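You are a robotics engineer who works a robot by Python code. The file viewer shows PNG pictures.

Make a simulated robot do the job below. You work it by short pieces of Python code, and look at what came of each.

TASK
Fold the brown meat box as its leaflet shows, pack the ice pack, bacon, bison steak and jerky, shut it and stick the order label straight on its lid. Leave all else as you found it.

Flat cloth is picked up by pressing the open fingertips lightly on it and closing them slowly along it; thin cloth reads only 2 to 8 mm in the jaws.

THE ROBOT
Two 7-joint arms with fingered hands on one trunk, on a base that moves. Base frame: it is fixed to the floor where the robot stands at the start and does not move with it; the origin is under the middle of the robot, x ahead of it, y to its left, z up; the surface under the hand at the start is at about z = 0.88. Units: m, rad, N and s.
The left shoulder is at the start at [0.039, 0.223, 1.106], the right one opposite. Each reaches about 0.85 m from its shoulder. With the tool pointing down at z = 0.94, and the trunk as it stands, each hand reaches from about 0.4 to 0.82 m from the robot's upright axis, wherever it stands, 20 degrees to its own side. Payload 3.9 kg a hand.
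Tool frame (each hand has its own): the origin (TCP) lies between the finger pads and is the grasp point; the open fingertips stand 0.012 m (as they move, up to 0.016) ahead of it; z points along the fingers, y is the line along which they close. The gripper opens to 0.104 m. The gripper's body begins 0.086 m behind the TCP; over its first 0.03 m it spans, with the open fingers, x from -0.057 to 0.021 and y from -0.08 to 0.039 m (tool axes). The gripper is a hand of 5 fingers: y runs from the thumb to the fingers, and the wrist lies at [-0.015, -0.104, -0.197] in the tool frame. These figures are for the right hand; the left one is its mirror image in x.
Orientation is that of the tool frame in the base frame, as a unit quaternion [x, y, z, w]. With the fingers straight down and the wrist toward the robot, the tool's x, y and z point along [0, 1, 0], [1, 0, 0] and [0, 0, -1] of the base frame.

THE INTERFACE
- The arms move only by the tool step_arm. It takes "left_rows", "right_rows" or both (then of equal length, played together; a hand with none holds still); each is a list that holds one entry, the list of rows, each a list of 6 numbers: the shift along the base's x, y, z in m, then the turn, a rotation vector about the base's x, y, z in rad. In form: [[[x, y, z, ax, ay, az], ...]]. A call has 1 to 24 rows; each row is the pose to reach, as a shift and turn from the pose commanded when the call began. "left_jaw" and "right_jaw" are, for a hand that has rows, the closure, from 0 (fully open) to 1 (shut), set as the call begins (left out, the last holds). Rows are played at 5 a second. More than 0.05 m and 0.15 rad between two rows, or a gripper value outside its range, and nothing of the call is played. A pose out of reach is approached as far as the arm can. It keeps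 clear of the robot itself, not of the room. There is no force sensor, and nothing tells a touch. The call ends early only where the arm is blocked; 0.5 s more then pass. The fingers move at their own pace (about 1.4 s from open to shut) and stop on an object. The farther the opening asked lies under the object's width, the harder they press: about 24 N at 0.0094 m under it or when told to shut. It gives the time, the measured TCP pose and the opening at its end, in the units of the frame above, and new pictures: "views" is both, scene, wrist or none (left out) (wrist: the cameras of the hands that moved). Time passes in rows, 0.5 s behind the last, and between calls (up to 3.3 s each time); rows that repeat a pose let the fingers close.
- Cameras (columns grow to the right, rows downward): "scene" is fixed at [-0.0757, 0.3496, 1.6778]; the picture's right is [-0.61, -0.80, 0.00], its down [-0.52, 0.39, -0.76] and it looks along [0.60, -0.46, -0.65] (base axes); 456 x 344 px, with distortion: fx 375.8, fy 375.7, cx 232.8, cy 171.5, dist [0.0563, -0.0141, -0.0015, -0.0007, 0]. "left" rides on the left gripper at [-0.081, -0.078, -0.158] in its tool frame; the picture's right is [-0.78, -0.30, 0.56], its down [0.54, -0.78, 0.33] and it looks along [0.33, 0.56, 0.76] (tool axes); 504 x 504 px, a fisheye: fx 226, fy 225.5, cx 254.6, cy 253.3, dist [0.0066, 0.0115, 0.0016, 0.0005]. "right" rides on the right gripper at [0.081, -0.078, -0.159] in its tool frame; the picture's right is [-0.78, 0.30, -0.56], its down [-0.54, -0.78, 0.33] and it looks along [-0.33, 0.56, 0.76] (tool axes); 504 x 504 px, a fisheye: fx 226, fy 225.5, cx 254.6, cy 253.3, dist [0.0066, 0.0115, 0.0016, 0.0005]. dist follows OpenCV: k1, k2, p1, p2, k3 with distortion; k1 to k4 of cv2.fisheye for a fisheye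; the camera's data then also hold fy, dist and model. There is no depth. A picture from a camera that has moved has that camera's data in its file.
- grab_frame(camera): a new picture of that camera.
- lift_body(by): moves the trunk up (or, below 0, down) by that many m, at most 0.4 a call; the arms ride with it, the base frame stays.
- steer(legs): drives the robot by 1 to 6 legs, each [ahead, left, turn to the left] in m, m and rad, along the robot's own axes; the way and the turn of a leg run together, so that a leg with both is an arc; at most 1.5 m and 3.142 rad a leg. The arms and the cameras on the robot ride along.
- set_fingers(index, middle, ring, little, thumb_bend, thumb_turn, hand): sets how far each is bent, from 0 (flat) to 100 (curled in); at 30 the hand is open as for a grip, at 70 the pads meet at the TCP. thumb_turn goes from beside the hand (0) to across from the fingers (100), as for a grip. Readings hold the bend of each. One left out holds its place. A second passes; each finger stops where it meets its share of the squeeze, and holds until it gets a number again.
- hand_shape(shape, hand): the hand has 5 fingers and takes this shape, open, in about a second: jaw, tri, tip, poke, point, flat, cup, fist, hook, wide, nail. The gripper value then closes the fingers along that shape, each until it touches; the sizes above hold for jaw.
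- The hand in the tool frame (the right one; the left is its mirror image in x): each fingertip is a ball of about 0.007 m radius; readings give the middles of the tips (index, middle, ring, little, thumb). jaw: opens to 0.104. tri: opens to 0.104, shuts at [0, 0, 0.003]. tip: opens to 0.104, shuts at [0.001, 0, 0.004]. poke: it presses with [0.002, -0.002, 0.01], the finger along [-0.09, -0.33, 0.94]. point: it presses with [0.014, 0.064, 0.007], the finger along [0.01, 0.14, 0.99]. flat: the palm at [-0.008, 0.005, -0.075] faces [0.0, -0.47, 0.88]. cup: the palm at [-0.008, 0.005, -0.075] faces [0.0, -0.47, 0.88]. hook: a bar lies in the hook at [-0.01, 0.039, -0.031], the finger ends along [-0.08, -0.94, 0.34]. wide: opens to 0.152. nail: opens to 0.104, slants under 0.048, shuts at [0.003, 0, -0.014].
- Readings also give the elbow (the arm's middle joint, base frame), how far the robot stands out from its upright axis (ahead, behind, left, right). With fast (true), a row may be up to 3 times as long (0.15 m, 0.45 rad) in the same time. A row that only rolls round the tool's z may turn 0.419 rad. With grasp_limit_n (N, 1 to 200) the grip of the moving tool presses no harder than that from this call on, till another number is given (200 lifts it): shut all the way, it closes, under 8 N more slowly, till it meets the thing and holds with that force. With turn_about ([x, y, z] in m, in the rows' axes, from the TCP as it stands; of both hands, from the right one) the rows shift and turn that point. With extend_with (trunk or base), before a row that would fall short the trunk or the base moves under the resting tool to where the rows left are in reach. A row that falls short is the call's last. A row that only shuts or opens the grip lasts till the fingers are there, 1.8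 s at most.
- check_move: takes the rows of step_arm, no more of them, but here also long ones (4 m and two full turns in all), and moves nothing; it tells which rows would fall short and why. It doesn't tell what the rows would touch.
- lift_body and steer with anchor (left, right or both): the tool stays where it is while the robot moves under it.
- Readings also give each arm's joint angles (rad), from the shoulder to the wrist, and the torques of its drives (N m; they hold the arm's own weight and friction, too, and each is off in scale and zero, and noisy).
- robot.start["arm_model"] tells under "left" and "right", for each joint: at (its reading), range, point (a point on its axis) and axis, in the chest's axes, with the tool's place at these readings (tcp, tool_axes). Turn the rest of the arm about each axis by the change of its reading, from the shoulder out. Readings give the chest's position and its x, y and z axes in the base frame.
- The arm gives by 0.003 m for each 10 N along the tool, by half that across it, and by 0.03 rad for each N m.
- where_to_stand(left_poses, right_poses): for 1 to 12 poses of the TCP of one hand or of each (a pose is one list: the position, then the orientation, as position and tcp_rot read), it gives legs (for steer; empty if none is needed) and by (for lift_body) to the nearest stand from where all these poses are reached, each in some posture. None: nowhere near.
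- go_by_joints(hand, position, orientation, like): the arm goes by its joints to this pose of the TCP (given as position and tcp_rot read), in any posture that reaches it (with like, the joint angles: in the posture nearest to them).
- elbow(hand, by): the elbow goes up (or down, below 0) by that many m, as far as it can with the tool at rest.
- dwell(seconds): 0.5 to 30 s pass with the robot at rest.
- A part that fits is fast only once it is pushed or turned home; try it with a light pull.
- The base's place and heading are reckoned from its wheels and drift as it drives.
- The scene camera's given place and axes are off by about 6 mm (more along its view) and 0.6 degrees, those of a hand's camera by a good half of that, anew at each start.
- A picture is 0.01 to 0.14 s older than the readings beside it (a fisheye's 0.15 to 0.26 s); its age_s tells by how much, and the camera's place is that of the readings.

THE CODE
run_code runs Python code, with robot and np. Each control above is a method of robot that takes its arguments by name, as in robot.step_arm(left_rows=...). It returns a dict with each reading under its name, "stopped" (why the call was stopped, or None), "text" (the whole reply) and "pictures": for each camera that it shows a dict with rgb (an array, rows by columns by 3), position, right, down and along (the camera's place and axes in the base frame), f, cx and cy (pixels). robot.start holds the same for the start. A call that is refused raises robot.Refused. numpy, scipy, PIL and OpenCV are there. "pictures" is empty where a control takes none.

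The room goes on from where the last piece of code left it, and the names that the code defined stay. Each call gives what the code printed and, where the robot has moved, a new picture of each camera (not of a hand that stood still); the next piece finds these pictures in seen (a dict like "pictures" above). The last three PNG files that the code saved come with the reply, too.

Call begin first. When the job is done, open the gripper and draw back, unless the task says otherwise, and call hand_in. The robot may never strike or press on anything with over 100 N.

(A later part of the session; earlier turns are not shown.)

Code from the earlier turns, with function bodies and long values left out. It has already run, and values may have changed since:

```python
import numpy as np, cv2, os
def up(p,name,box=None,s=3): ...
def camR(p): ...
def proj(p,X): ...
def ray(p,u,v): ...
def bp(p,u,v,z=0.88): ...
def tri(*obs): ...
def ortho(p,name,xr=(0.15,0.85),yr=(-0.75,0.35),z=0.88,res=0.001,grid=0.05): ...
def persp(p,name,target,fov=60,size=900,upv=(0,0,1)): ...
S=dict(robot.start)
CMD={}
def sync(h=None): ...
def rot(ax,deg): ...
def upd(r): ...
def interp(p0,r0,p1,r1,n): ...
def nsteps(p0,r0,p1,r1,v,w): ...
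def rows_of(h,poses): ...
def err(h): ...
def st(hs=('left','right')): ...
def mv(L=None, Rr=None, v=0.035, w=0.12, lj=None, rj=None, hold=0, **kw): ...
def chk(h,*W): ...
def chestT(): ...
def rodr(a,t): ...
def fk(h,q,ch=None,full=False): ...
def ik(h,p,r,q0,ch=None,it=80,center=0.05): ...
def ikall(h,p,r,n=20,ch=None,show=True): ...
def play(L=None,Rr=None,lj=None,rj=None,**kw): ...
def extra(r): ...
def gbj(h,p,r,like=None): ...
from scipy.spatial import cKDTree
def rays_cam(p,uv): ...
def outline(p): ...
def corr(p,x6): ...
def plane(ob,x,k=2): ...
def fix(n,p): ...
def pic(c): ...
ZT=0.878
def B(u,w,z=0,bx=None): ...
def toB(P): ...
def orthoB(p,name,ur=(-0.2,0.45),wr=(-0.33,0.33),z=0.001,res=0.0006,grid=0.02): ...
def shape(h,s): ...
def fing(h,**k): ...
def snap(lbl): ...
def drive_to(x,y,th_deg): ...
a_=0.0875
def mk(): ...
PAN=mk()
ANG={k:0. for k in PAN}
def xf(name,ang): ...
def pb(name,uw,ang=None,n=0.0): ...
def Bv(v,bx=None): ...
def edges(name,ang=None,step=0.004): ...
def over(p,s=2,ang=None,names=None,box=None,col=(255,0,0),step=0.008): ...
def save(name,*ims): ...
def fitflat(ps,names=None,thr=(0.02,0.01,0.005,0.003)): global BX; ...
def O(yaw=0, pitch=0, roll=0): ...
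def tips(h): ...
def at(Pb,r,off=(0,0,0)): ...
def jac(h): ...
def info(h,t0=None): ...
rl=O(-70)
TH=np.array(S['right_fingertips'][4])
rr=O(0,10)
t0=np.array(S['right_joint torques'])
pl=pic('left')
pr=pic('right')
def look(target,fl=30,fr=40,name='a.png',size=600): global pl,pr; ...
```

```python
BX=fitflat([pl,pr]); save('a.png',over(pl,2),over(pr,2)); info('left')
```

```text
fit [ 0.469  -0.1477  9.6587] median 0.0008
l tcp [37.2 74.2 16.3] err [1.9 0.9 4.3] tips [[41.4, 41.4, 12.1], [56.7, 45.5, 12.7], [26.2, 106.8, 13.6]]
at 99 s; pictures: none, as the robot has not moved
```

View /workdir/runs/start0/a.png

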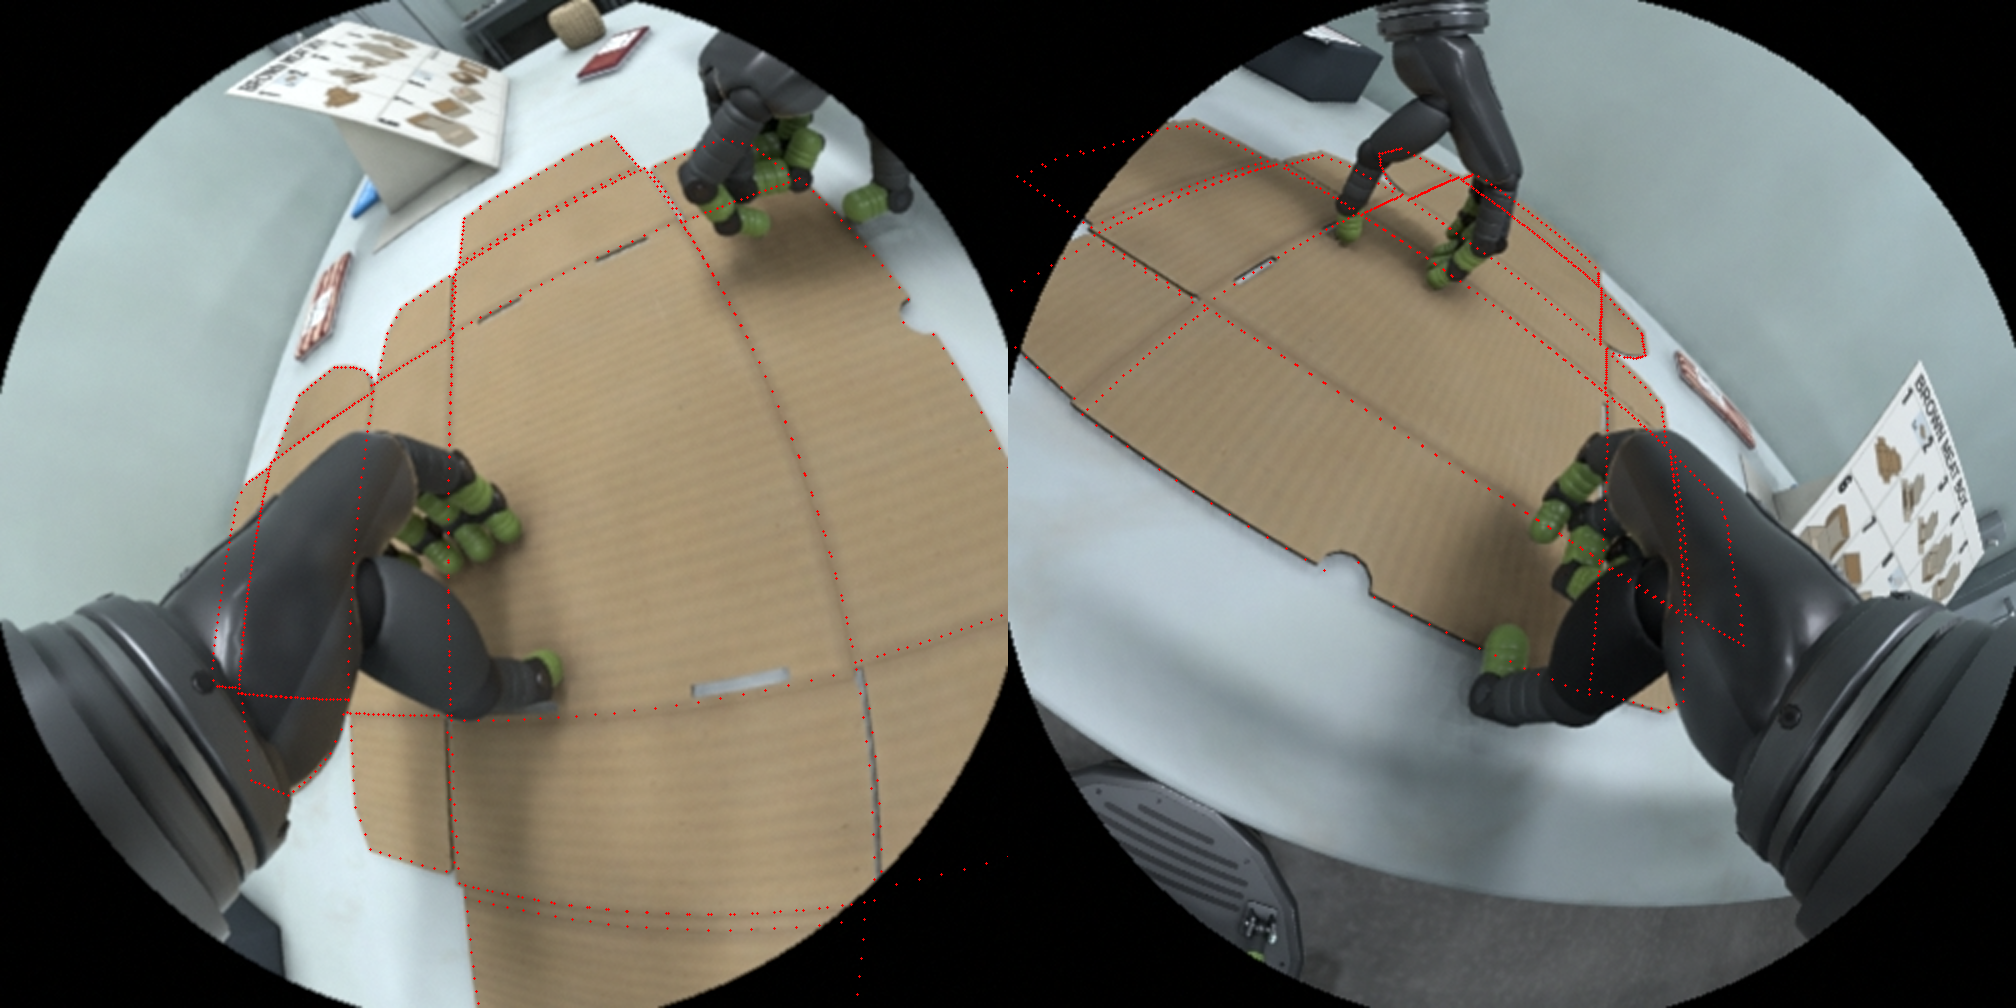

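```python
mv(Rr=at([-0.195,-0.06,0.03],rr,TH),v=0.02)
fing('right',index=0); print(S['right_fingertips'],S['right_bend'])
rl=O(-80)
mv(L=(CMD['left'][0]+[0,0,0.02],None),v=0.02)
mv(L=at([0.03,0.0,0.035],rl),lj=0.0,hold=3)
t0l=np.array(S['left_joint torques'])
mv(L=at([0.03,0.0,0.004],rl),v=0.008); info('left',t0l)
TH=np.array(S['right_fingertips'][4]); rr=O(0,0)
mv(Rr=at([-0.192,-0.045,0.02],rr,TH),v=0.015); t0=np.array(S['right_joint torques']); info('right',t0)
mv(Rr=at([-0.192,-0.045,0.006],rr,TH),v=0.004); info('right',t0)
look([-0.18,-0.045,0.01],fl=20,fr=30)
```

```text
[[0.0094, 0.0559, -0.0088], [-0.0093, -0.0043, -0.0475], [-0.0251, -0.0066, -0.0549], [-0.0366, -0.0086, -0.062], [0.0027, -0.0272, -0.0153]] [36.0, 93.0, 95.0, 96.0, 42.0, 100.0]
l tcp [31.3 -0.8 14.5] err [ 1.4 -0.6 10.5] tips [[35.6, -58.7, 13.1], [52.4, -55.9, 13.2], [20.2, 57.7, 11.9]] dT [-8.5 -1.2 -5.8 -2.2 -1.3 -1.2 -0.1]
r tcp [-163.8  -44.8    3.1] err [ 0.4  1.6 -1.7] tips [[-67.5, -32.8, 26.7], [-168.1, -53.9, 50.6], [-191.4, -43.4, 18.3]] dT [0. 0. 0. 0. 0. 0. 0.]
r tcp [-162.8  -45.2   -6. ] err [1.4 1.4 3.2] tips [[-66.5, -33.2, 17.5], [-167.1, -54.3, 41.5], [-190.5, -45.3, 9.3]] dT [-1.1 -0.5 -1.7 -0.7  0.6  0.  -0. ]
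at 108 s; pictures: scene, right, left, a.png
```

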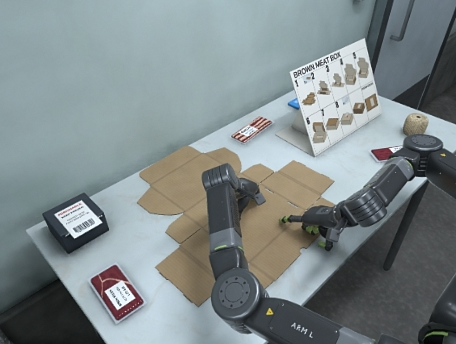

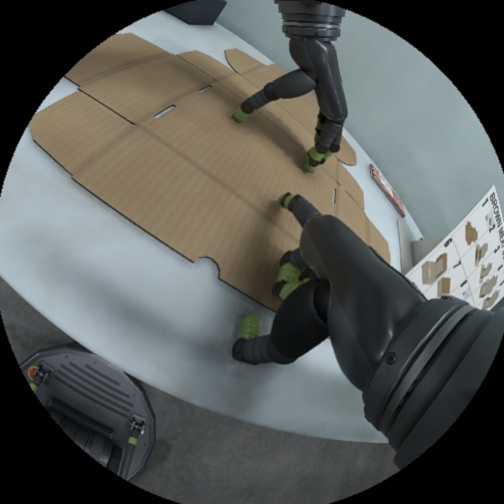

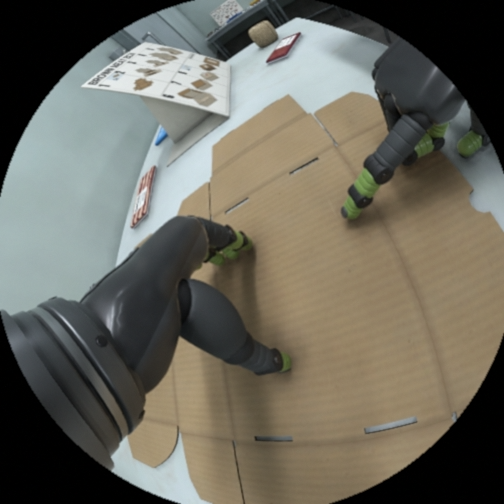

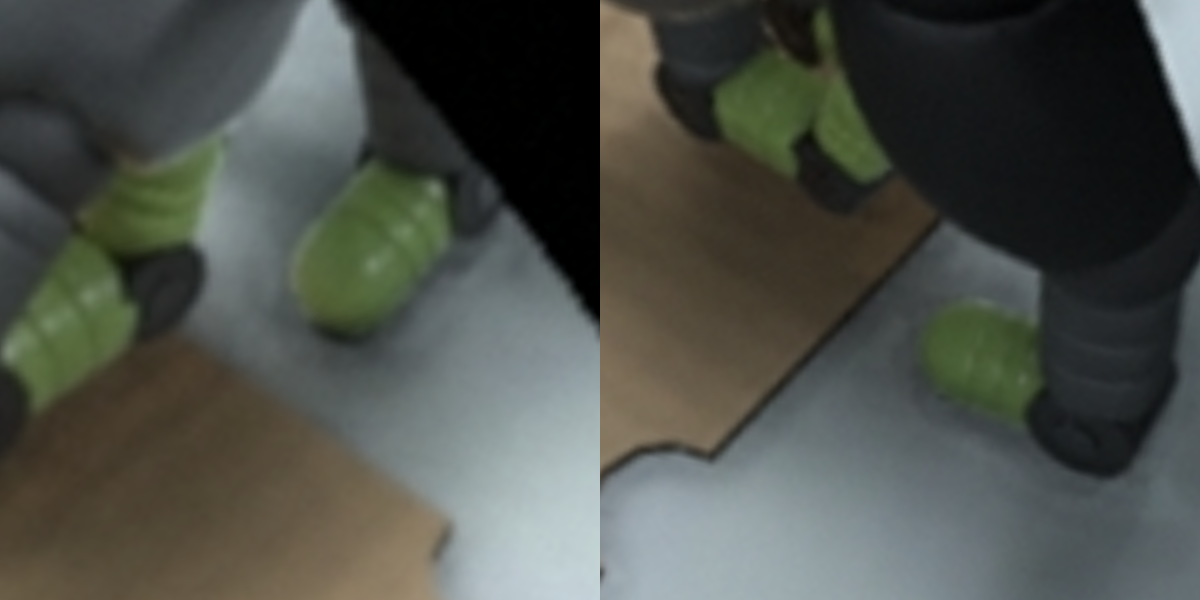

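```python
for u in (-0.180,-0.174,-0.168,-0.163):
    mv(Rr=at([u,-0.045,0.005],rr,TH),v=0.003); info('right',t0)
pa=pic('right')
mv(Rr=at([-0.161,-0.045,0.022],rr,TH),v=0.004); info('right',t0); info('left')
pr=pic('right'); pl=pic('left'); fitflat([pl])
save('a.png',over(pa,4,box=(150,240,320,400)),over(pr,4,box=(150,240,320,400)))
```

```text
r tcp [-153.4  -43.9   -6.9] err [-1.3  2.2  3.3] tips [[-57.1, -31.5, 16.5], [-157.6, -53.2, 40.6], [-181.0, -44.2, 8.4]] dT [-1.9  0.1 -2.6 -1.3  0.2  0.  -0. ]
r tcp [-147.9  -44.1   -6. ] err [-1.9  2.   4.2] tips [[-51.6, -31.7, 17.3], [-152.0, -53.4, 41.5], [-175.6, -44.3, 9.4]] dT [-1.5  0.2 -2.5 -1.9 -0.2  0.  -0. ]
r tcp [-144.8  -43.9   -5.1] err [-4.8  1.6  5.1] tips [[-48.6, -31.2, 18.3], [-149.0, -53.1, 42.4], [-175.1, -43.3, 9.6]] dT [-1.   1.2 -2.  -3.5 -1.3  0.2  0.1]
r tcp [-141.1  -44.    -2.7] err [-6.   1.3  7.5] tips [[-44.8, -31.4, 20.6], [-145.2, -53.3, 44.8], [-173.0, -42.3, 11.2]] dT [-0.5  1.7 -1.9 -5.  -2.   0.1  0. ]
r tcp [-136.7  -45.8    5.4] err [-3.4 -0.  -1.4] tips [[-40.5, -33.4, 29.0], [-141.0, -55.1, 52.9], [-169.2, -44.0, 17.8]] dT [ 2.6  0.4  2.  -2.9 -2.4  0.1  0.1]
l tcp [33.1 -0.6 14.1] err [ 3.1 -0.1 10.1] tips [[37.7, -58.5, 12.3], [54.8, -57.9, 12.3], [22.1, 56.4, 11.8]]
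fit [ 0.473  -0.1473  9.9952] median 0.0011
at 116 s; pictures: scene, right, a.png
```

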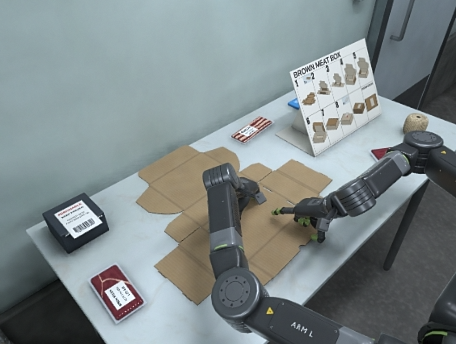

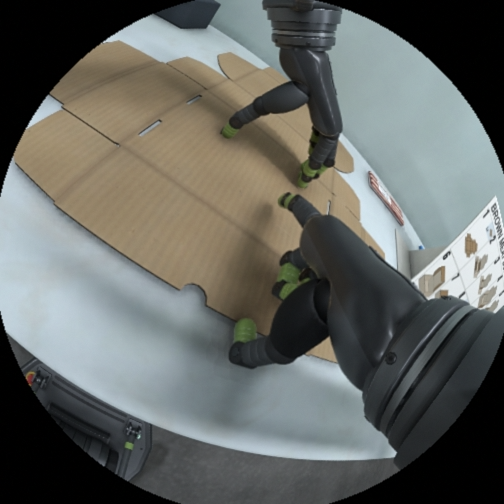

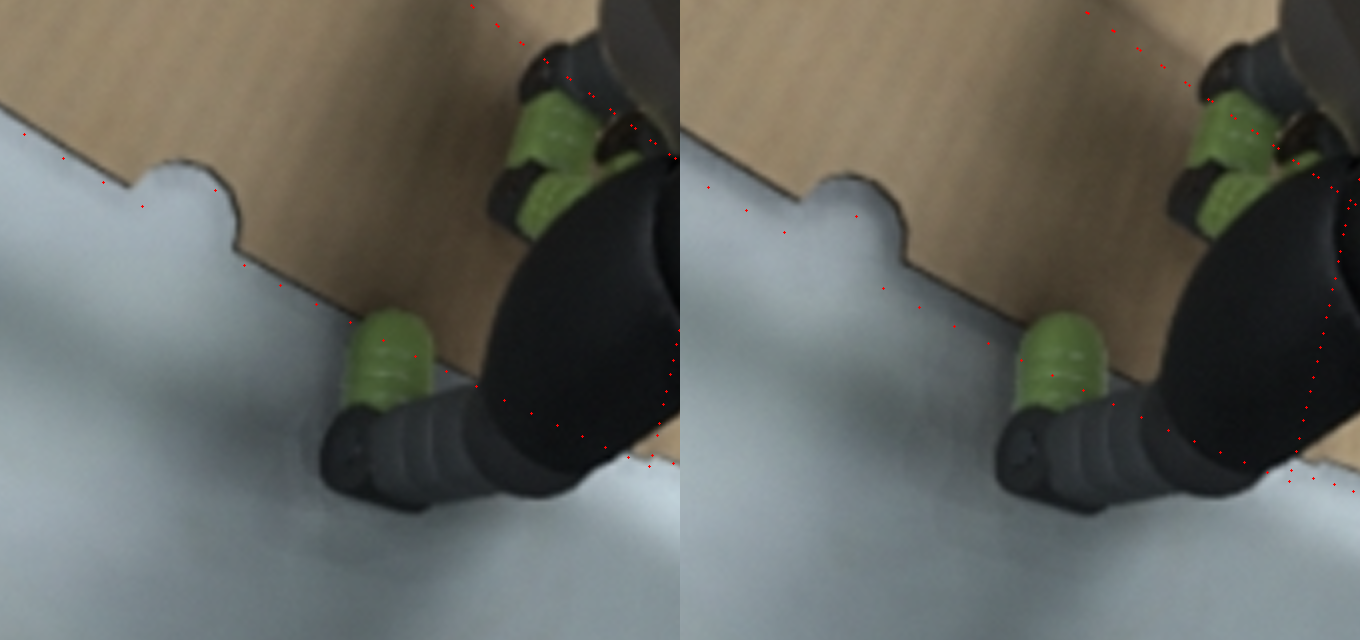

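```python
def arcF(th,r,n=0.0,w=0):
    t=np.radians(th); return [-a_+0.003-r*np.cos(t)-n*np.sin(t), w, r*np.sin(t)-n*np.cos(t)]
W=[]
for th in (12,16,20,24,28,32,36):
    P=np.array(arcF(th,0.0785,0,-0.045))+[0,0,0.010]
    W.append(at(P,O(0,-(th-8)*0.4),TH))
mv(Rr=W,v=0.006); info('right',t0); info('left')
pr=pic('right'); pl=pic('left')
save('a.png',over(pl,1.5,{'F':33}),over(pr,1.5,{'F':33}))
```

```text
r tcp [-123.1  -45.    35.1] err [ 0.5  1.4 -0.8] tips [[-24.0, -33.2, 39.5], [-118.1, -54.4, 82.5], [-149.0, -43.6, 55.4]] dT [ 1.9 -0.7  0.6 -0.2  0.3  0.   0. ]
l tcp [33.  -1.5 14.3] err [ 3.2 -1.  10.3] tips [[37.3, -59.4, 12.7], [54.3, -57.8, 12.3], [22.4, 55.6, 11.8]]
at 120 s; pictures: scene, right, a.png
```

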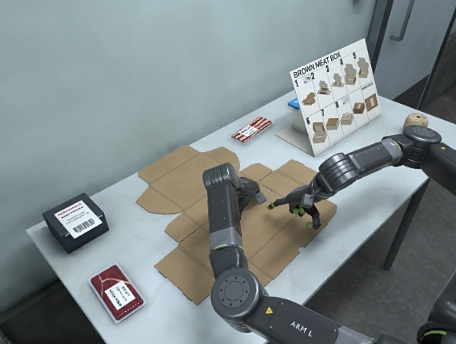

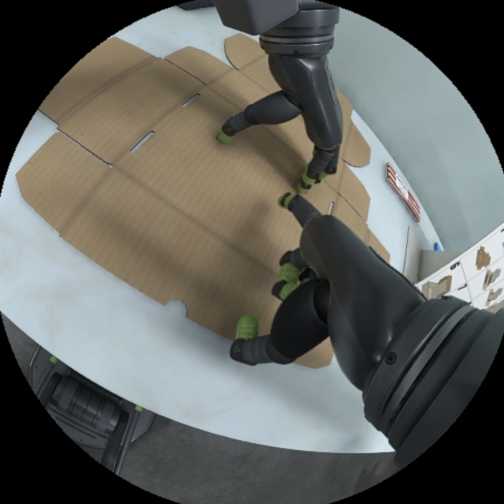

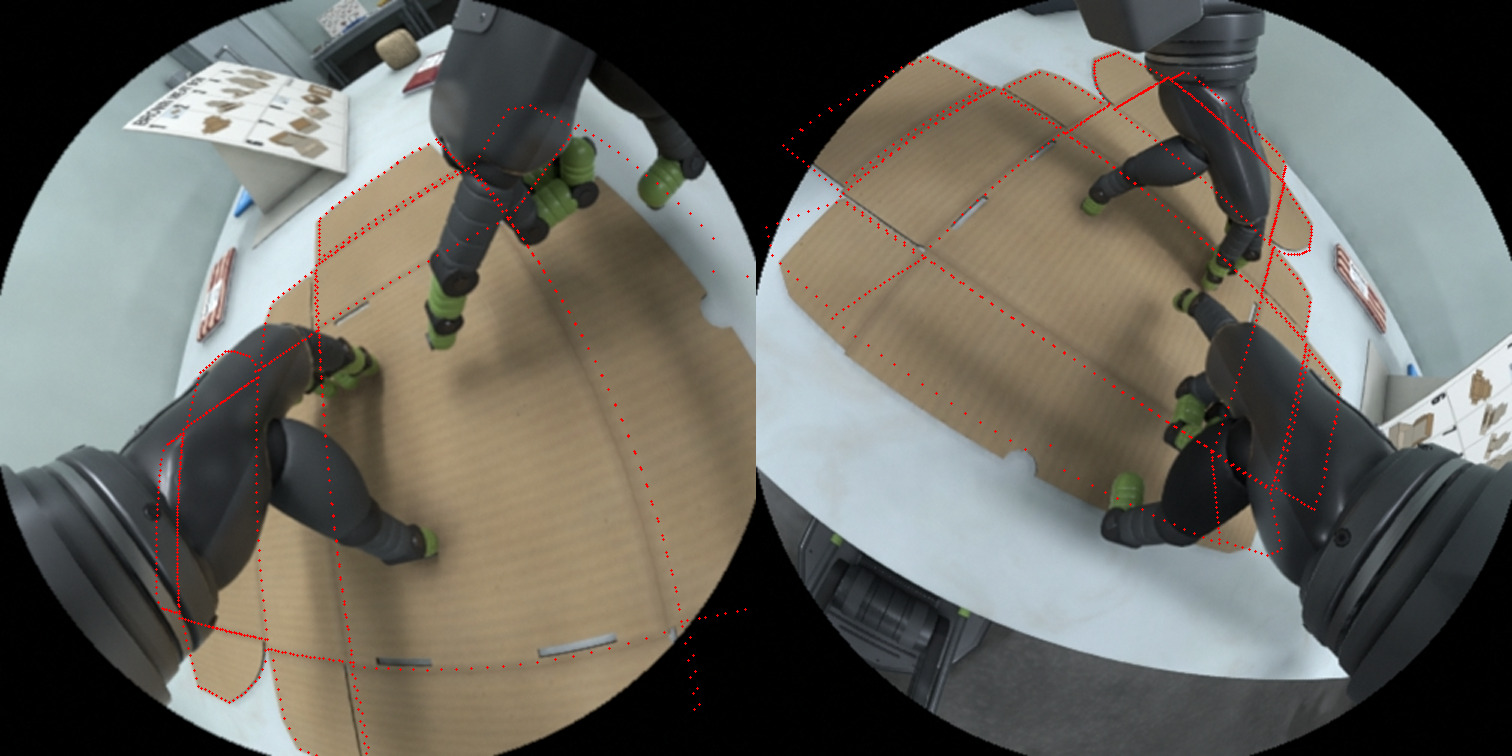

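```python
def outl(p,thr=22,blue=120):
    s=3; im=cv2.resize(p['rgb'].astype(np.float32),None,fx=s,fy=s,interpolation=cv2.INTER_CUBIC)
    b=cv2.GaussianBlur(im[...,0]-im[...,2],(0,0),1.5); m=((b>thr)&(im[...,0]>im[...,1])).astype(np.uint8)
    cs,_=cv2.findContours(m,cv2.RETR_CCOMP,cv2.CHAIN_APPROX_NONE); out=[]
    def samp(a,q): q=np.clip(np.round(q).astype(int),0,np.array(a.shape[1::-1])-1); return a[q[:,1],q[:,0]]
    for c in cs:
        if cv2.contourArea(c)<3000: continue
        c=c[:,0].astype(float); t=np.roll(c,-6,0)-np.roll(c,6,0); t/=np.linalg.norm(t,axis=1)[:,None]+1e-9; n=np.c_[-t[:,1],t[:,0]]
        if samp(m,c+6*n).mean()>0.5: n=-n
        ok=(samp(im[...,2],c+10*n)>blue)&(samp(im[...,2],c+16*n)>blue)&(samp(b,c+10*n)<5)
        out.append(((c[ok]+0.5)/s-0.5)[::4])
    return np.vstack(out) if out else np.zeros((0,2))
def fit(ps,keys=(),pose=True,extra_pts=None,commit=True,scales=(8,4,2,1)):
    global BX
    obs=[outl(p) for p in ps]
    def unpack(x): return (list(x[:3]) if pose else BX),dict(zip(keys,x[3 if pose else 0:]))
    x=np.array((list(BX) if pose else [])+[ANG[k] for k in keys],float); xs=np.array(([0.001,0.001,0.3] if pose else [])+[1.]*len(keys))
    def model(x):
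        bx,an=unpack(x); return Bv(np.vstack([edges(k,an,0.002) for k in PAN])+[0,0,0.001],bx)
    for sc in scales:
        for rep in range(2):
            M=model(x); J=[(model(x+xs*e)-M) for e in np.eye(len(x))]; A=[];b=[]
            for p,o in zip(ps,obs):
                uv=proj(p,M); t=np.roll(uv,-1,0)-uv; t/=np.linalg.norm(t,axis=1)[:,None]+1e-9; n=np.c_[-t[:,1],t[:,0]]
                d,k=cKDTree(uv).query(o); g=d<4*sc+2; k=k[g]; r=((o[g]-uv[k])*n[k]).sum(1); w=1/np.sqrt(1+(d[g]/sc)**2)
                Jp=np.array([((proj(p,M[k]+j[k])-uv[k])*n[k]).sum(1) for j in J]).T; okk=np.abs(Jp).max(1)<20
                A.append((Jp*w[:,None])[okk]); b.append((r*w)[okk])
            A=np.vstack(A); b=np.concatenate(b); x=x+xs*np.linalg.solve(A.T@A+0.5*np.eye(len(x)),A.T@b)
    bx,an=unpack(x); print('fit',np.round(bx,4),{k:round(float(v),1) for k,v in an.items()},'n',len(b),'rms',b.std().round(2))
    if commit: BX=list(bx); ANG.update(an)
fit([pl,pr],['F'])
mv(Rr=[at([-0.17,-0.08,0.06],O(0,0),TH)]); pr=pic('right'); fit([pr],['F'])
```

```text
fit [ 0.4748 -0.1473 10.3451] {'F': -1.9} n 812 rms 0.57
fit [ 0.4763 -0.1429  9.9471] {'F': -2.5} n 415 rms 0.42
at 123 s; pictures: scene, right
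```

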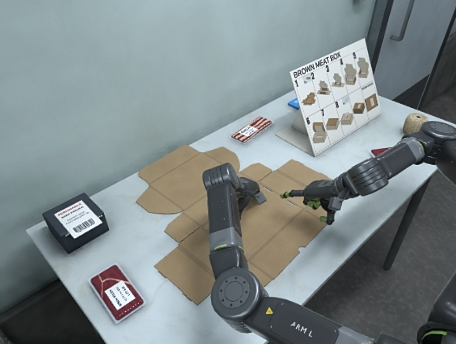

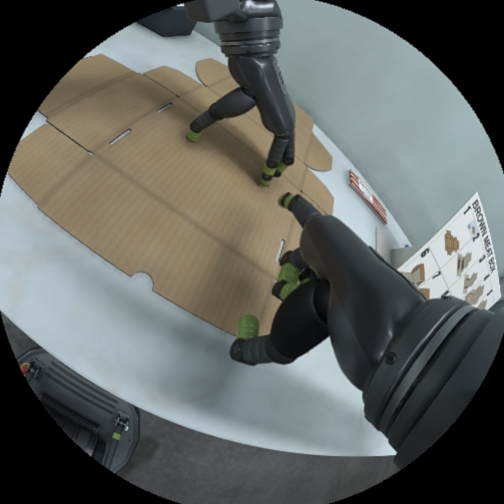

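```python
mv(L=(CMD['left'][0]+[0,0,0.05],None),Rr=at([-0.14,-0.2,0.12],O(0)),v=0.025)
shape('right','jaw')
mv(L=at([-0.02,0.08,0.12],O(-50)))
r=upd(robot.steer(legs=[[-0.17,0,0]])); sync(); print(r['stopped'],extra(r),S['robot x, y, heading'])
robot.dwell(seconds=0.5)
pl=pic('left'); pr=pic('right'); ANG['F']=0; fit([pl],commit=False); fit([pr],commit=False); fit([pl,pr])
save('a.png',ortho(pl,None,xr=(0.1,0.6),yr=(-0.5,0.2),z=0.878),ortho(pr,None,xr=(0.1,0.6),yr=(-0.5,0.2),z=0.878))
```

```text
None [] [-0.2658, -0.2341, 0.125]
fit [ 0.4785 -0.1471 10.0114] {} n 470 rms 0.51
fit [ 0.4807 -0.1459  9.8978] {} n 439 rms 0.37
fit [ 0.4791 -0.1465 10.0825] {} n 909 rms 0.54
at 133 s; pictures: scene, right, left, a.png
```

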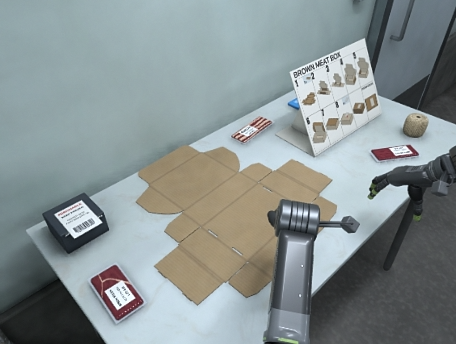

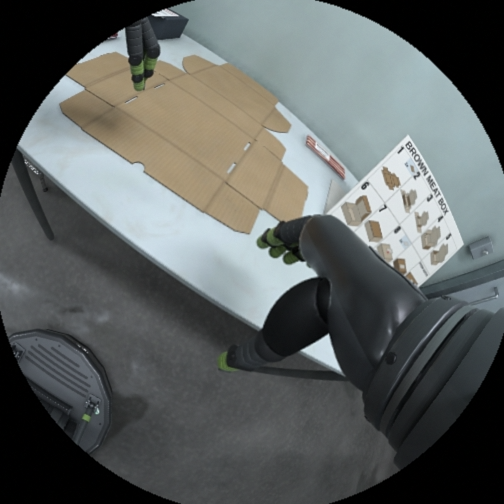

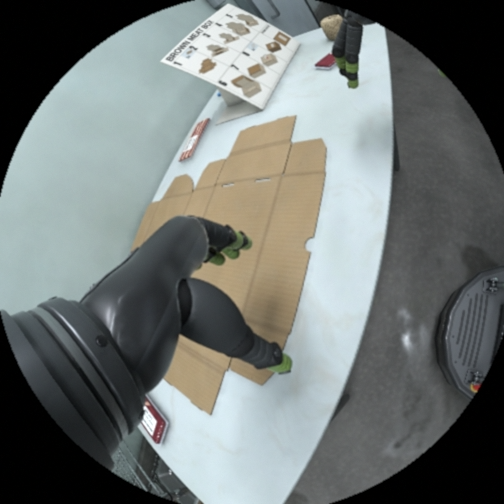

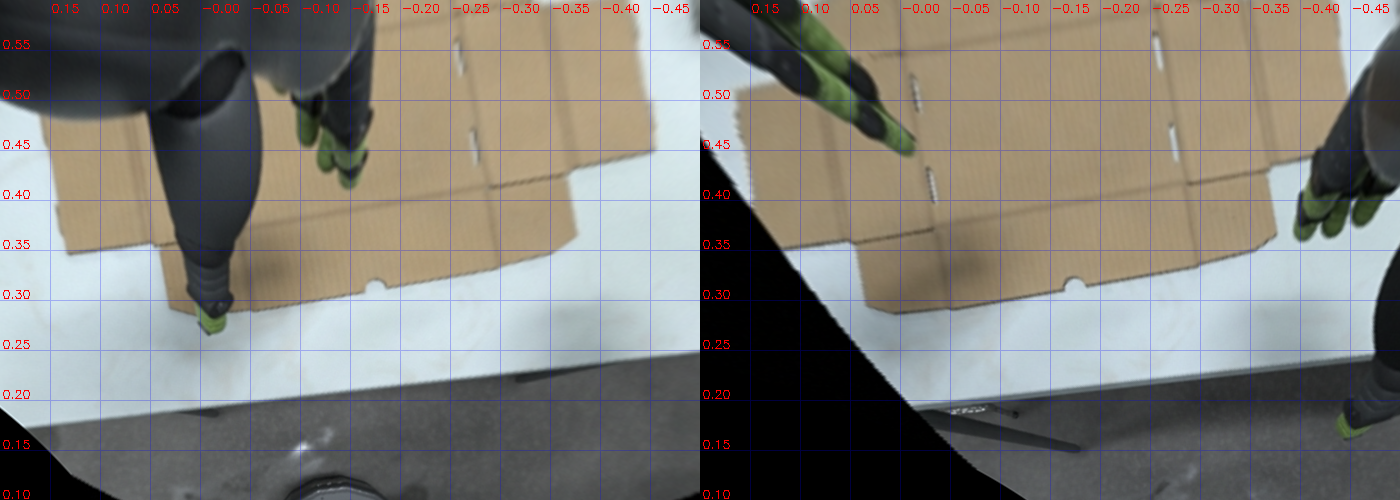

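```python
TB=[0.2115,-0.17,6.3]
def Tv(v): return Bv(v,TB)
def toT(P):
    a=np.radians(TB[2]); d=np.array(P)-[TB[0],TB[1],ZT]
    return np.stack([d[...,0]*np.cos(a)+d[...,1]*np.sin(a),-d[...,0]*np.sin(a)+d[...,1]*np.cos(a),d[...,2]],-1)
def dragposes(h,du,dw,dyaw,n=12):
    # move the hand rigidly with the box to table pose (du,dw), yaw dyaw relative to the table
    p,r=CMD[h]; c0=np.array([BX[0],BX[1],0]); c1=Tv([du,dw,0]); c1[2]=0; da=TB[2]+dyaw-BX[2]; out=[]
    for t in np.arange(1,n+1)/n:
        q=rot('z',da*t); out.append((c0+(c1-c0)*t+q.apply(p-c0),q*r))
    return out,[c1[0],c1[1],TB[2]+dyaw]
rl=O(-45)
chk('left',at([-0.02,0.03,0.05],rl),at([-0.02,0.03,0.01],rl))
if mv(L=at([-0.02,0.03,0.035],rl)):
    t0l=np.array(S['left_joint torques'])
    mv(L=at([-0.02,0.03,0.010],rl),v=0.008); info('left',t0l)
    W,nb=dragposes('left',0.11,0.0,0); play(L=W); BX=nb; info('left',t0l)
    pl=pic('left'); pr=pic('right'); save('a.png',over(pl,1.5),over(pr,1.5))
```

```text
left hand would fall short: row 1, 2 (row 1: the arm is stretched; short by 0.004 m and 0.0 rad; the last pose is in reach with the trunk moved by -0.05 m; with extend_with the robot looks for a place from which the rows are in reach)
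left fingertips at the last pose, as now bent (base frame): [[0.497, -0.16, 0.886], [0.508, -0.146, 0.885], [0.519, -0.133, 0.888], [0.524, -0.119, 0.908], [0.405, -0.088, 0.887]]
STOPPED: None ['left hand out of reach, approached as far as the arm can: row 6 (row 6: the arm is stretched; short by 0.004 m and 0.0 rad)']
at 137 s; pictures: scene, left
```

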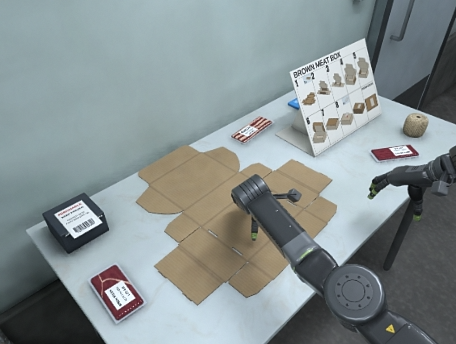

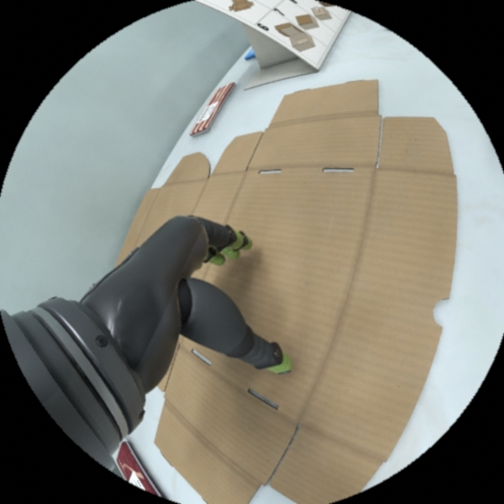

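```python
rl=O(-25)
if mv(L=at([-0.03,0.02,0.035],rl)):
    t0l=np.array(S['left_joint torques'])
    mv(L=at([-0.03,0.02,0.010],rl),v=0.008); info('left',t0l)
    W,nb=dragposes('left',0.11,0.0,0); play(L=W); BX=nb; info('left',t0l); st()
    pl=pic('left'); pr=pic('right'); save('a.png',over(pl,1.5),over(pr,1.5))
```

```text
l tcp [-31.8  18.8  16.7] err [-1.6 -1.5  6.7] tips [[17.9, -11.2, 13.9], [26.4, 3.6, 13.4], [-85.0, 43.6, 14.3]] dT [-3.6  0.2 -1.2  0.8  0.1 -0.2  0.1]
l tcp [-33.   17.5  15.3] err [-2.7 -2.9  5.3] tips [[16.8, -12.2, 12.8], [25.3, 2.6, 12.3], [-86.3, 41.9, 12.7]] dT [-7.   0.5  1.2 -0.1  0.4 -0.7  0. ]
left [0.2861, -0.1442, 0.8933] err [-2.7 -2.9  5.3] [ 0.1 -0.7  0.1] open 0.1038 q [1.54, 0.47, -1.45, 1.66, 0.99, -1.17, 0.82] el [0.0246, 0.1575, 1.0748]
right [0.2107, -0.3836, 0.9961] err [-1.   0.7 -1.8] [0. 0. 0.] open 0.0942 q [1.68, 1.0, -1.26, 2.18, 1.18, -1.54, 1.09] el [0.0167, -0.6952, 1.1154]
at 145 s; pictures: scene, left, a.png
```

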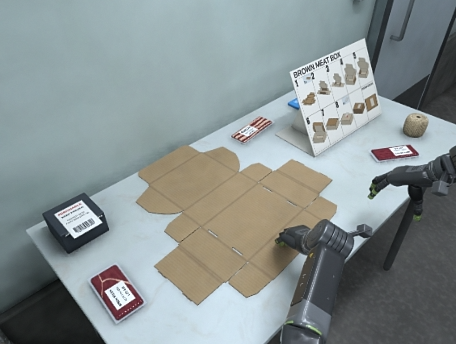

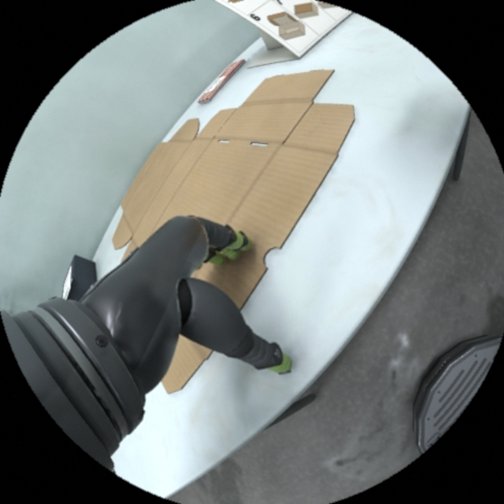

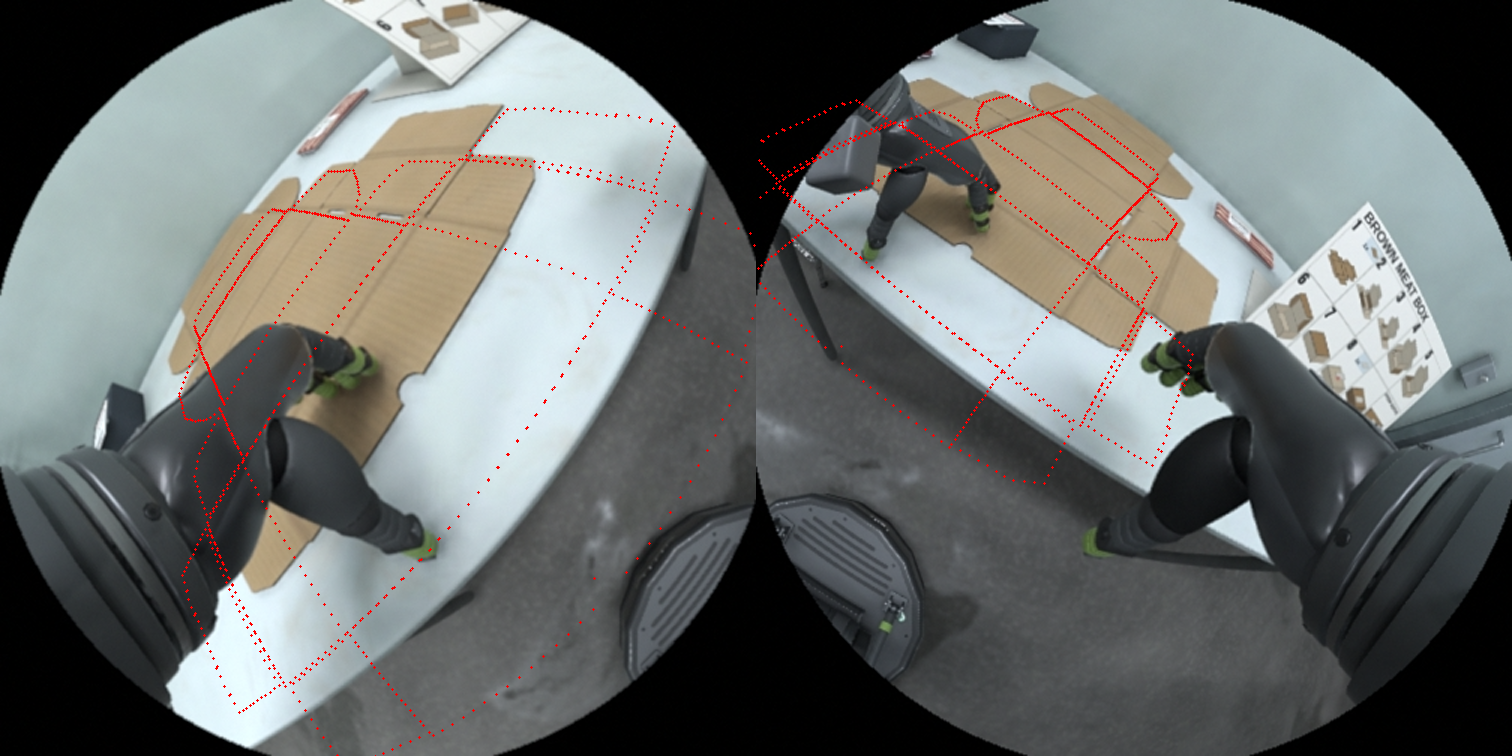

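```python
BX=[0.4791,-0.1465,10.08]
mv(L=(CMD['left'][0]+[0,0,0.04],None),v=0.02)
shape('left','flat'); fing('left',index=14,middle=14,ring=14,little=14); print(S['left_fingertips'])
pl=pic('left'); pr=pic('right'); fit([pl,pr])
LM=np.array(S['left_fingertips'][1]); rl=O(-20,10)
if mv(L=at([0.03,0.0,0.03],rl,LM)):
    t0l=np.array(S['left_joint torques']); info('left',t0l)
    mv(L=at([0.03,0.0,0.003],rl,LM),v=0.008); info('left',t0l); print(toB(tips('left'))*1000)
    W,nb=dragposes('left',0.11,0.0,0); play(L=W[:5]); info('left',t0l)
    pl=pic('left'); pr=pic('right'); save('a.png',over(pl,1.5),over(pr,1.5))
```

```text
[[-0.0094, 0.0772, -0.0067], [0.0109, 0.0854, -0.0038], [0.03, 0.0808, -0.0099], [0.0512, 0.0655, -0.0259], [-0.0398, 0.0555, -0.0464]]
fit [ 0.4786 -0.1459  9.7868] {} n 913 rms 0.5
l tcp [-55.6  14.7  14.2] err [-2.8 -4.2  2.8] tips [[14.8, -20.3, 38.0], [26.6, -3.5, 32.4], [-25.1, -38.7, 69.3]] dT [0. 0. 0. 0. 0. 0. 0.]
l tcp [-55.4  15.9 -10.8] err [-2.8 -2.9  4.8] tips [[14.7, -18.9, 14.0], [27.8, -3.2, 9.9], [-25.6, -37.3, 44.8]] dT [-1.8 -0.1 -1.1 -0.3  0.3 -0.4 -0. ]
[[ 14.68381374 -18.94916391  13.95599023]
 [ 27.76536441  -3.24783791   9.92096929]
 [ 27.77711913  17.68231723  13.75613129]
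 [ 19.44098902  42.97793714  27.35835715]
 [-25.63967208 -37.3387528   44.79978235]]
l tcp [-119.1   23.8   -9. ] err [-1.4 -2.3  6.6] tips [[-49.7, -12.4, 15.7], [-37.3, 4.1, 10.8], [-90.3, -30.1, 46.5]] dT [-4.5 -1.5 -0.9  0.5  0.9 -0.7 -0.1]
at 156 s; pictures: scene, left, a.png
```

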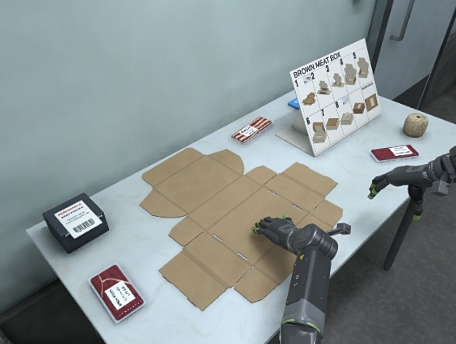

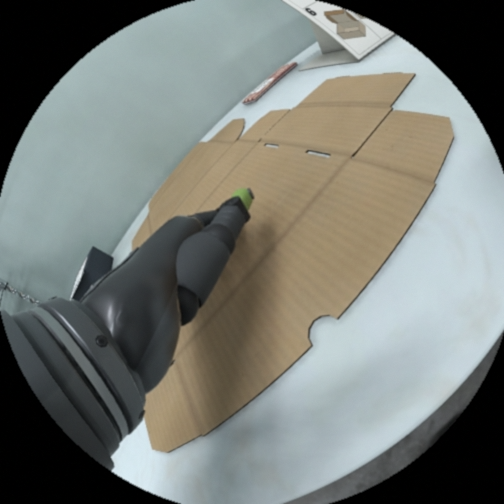

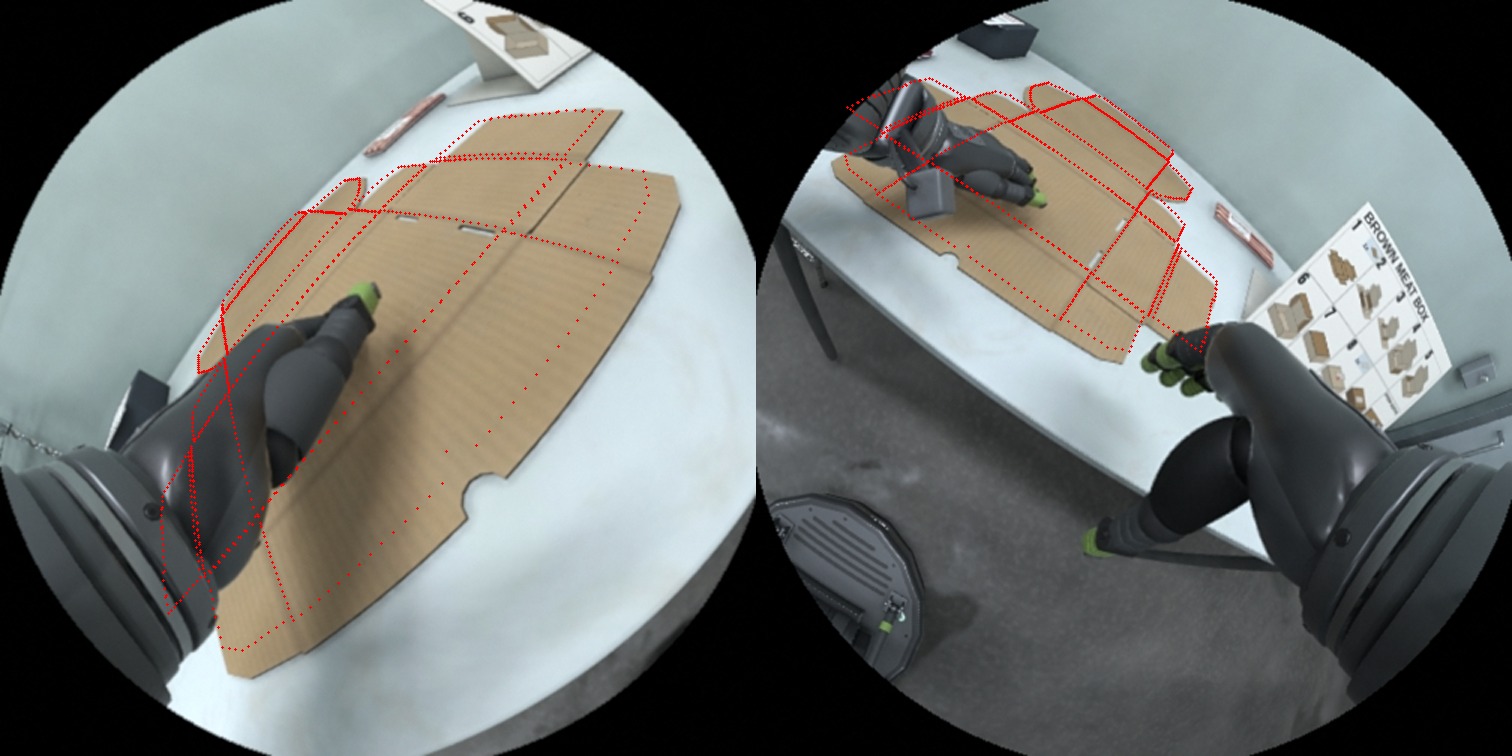

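```python
BX[0]-=0.02; fit([pl,pr],scales=(12,8,4,2,1))
mv(L=(CMD['left'][0]+[0,0,0.03],None),v=0.02)
fing('left',index=12,middle=4,ring=12,little=10); print(S['left_fingertips'])
LM=np.array(S['left_fingertips'][1]); rl=O(-15,15)
print(rl.apply(S['left_fingertips']).round(4))
if mv(L=at([0.05,0.0,0.03],rl,LM)):
    t0l=np.array(S['left_joint torques']); info('left',t0l)
    mv(L=at([0.05,0.0,0.002],rl,LM),v=0.008); info('left',t0l); print((toB(tips('left'))*1000).round(1))
    W,nb=dragposes('left',0.11,0.0,0,24); play(L=W[:10]); info('left',t0l)
    pl=pic('left'); pr=pic('right'); save('a.png',over(pl,1.5),over(pr,1.5))
```

```text
fit [ 0.4587 -0.1481  9.7005] {} n 1042 rms 0.47
[[-0.0091, 0.0826, -0.0106], [0.0107, 0.1011, -0.0132], [0.0308, 0.0847, -0.011], [0.0525, 0.0699, -0.0307], [-0.0398, 0.0555, -0.0464]]
[[ 0.0759 -0.0162  0.0316]
 [ 0.0948  0.002   0.0389]
 [ 0.0815  0.0234  0.0325]
 [ 0.0642  0.0468  0.0477]
 [ 0.0377 -0.0435  0.0592]]
l tcp [-47.7  11.9  -6.8] err [-3.5 -2.8  2.1] tips [[24.4, -16.7, 24.8], [46.1, -2.0, 32.2], [-17.7, -37.5, 52.2]] dT [0. 0. 0. 0. 0. 0. 0.]
l tcp [-44.5  10.3 -31.5] err [-0.1 -3.8  5.4] tips [[31.7, -20.1, 9.4], [47.9, -2.7, 10.4], [-15.4, -38.9, 28.1]] dT [-2.9  0.7 -1.4  0.2  0.7 -0.5  0. ]
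[[ 31.7 -20.1   9.4]
 [ 47.9  -2.7  10.4]
 [ 41.6  18.4   9.2]
 [ 25.8  45.8  17.4]
 [-15.4 -38.9  28.1]]
l tcp [-101.3   18.   -30.5] err [-0.1 -2.8  6.4] tips [[-27.2, -16.7, 11.8], [-8.4, 1.9, 11.0], [-73.6, -32.1, 28.9]] dT [-5.6  1.1 -2.1  0.9  1.2 -0.8  0.1]
at 165 s; pictures: scene, left, a.png
```

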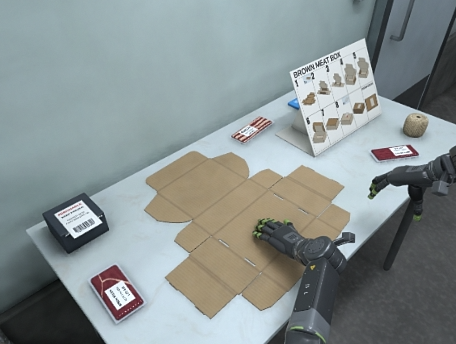

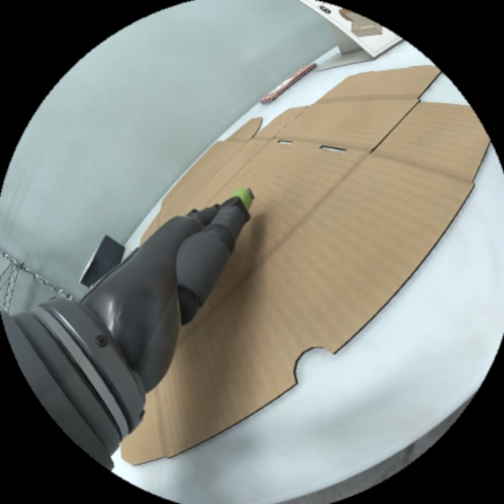

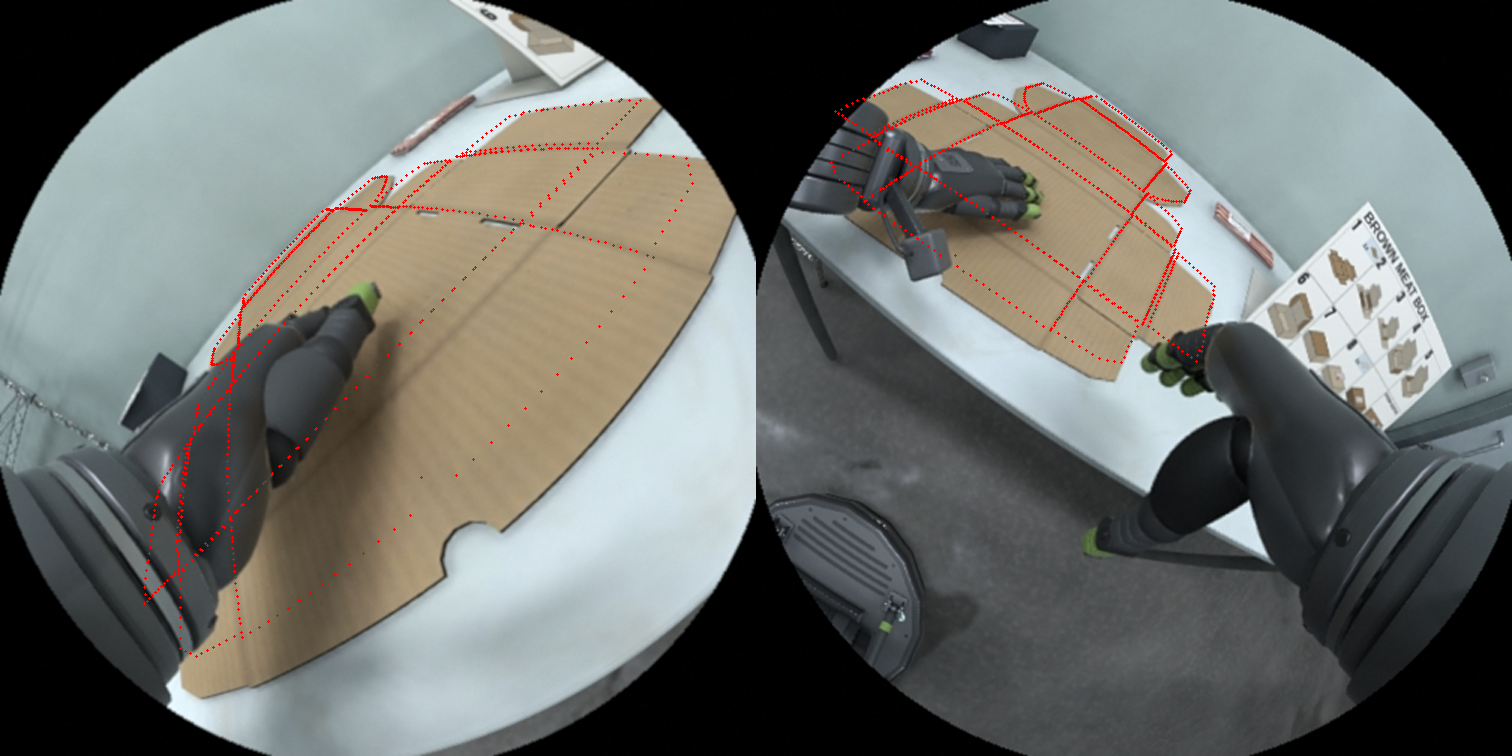

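```python
BX[0]-=0.028; fit([pl,pr],scales=(12,8,4,2,1)); print(toT([BX[0],BX[1],ZT]))
mv(L=(CMD['left'][0]+[0,0,0.025],None),v=0.02)
LM=np.array([0.0107, 0.1011, -0.0132]); rl=O(-15,15)
mv(L=at([0.06,0.0,0.025],rl,LM))
mv(L=at([0.06,0.0,-0.004],rl,LM),v=0.008); info('left',t0l)
W,nb=dragposes('left',0.11,0.0,0,24); play(L=W[:14]); info('left',t0l)
pl=pic('left'); pr=pic('right'); save('a.png',over(pl,1.5),over(pr,1.5))
```

```text
fit [ 0.4322 -0.1512  9.9479] {} n 958 rms 0.47
[ 0.22146272 -0.00554098  0.        ]
l tcp [-35.5  10.1 -34. ] err [-1.  -4.2  8.9] tips [[38.4, -23.0, 9.8], [56.9, -4.0, 9.4], [-7.9, -39.3, 26.1]] dT [-8.2  1.6 -3.7 -0.9  1.6 -1.   0.2]
l tcp [-98.6  19.1 -32. ] err [-0.1 -3.6 10.9] tips [[-25.1, -19.7, 13.0], [-6.7, 1.9, 11.2], [-71.4, -31.7, 29.4]] dT [-8.7  0.9 -3.8  0.6  2.  -0.8  0. ]
at 174 s; pictures: scene, left, a.png
```

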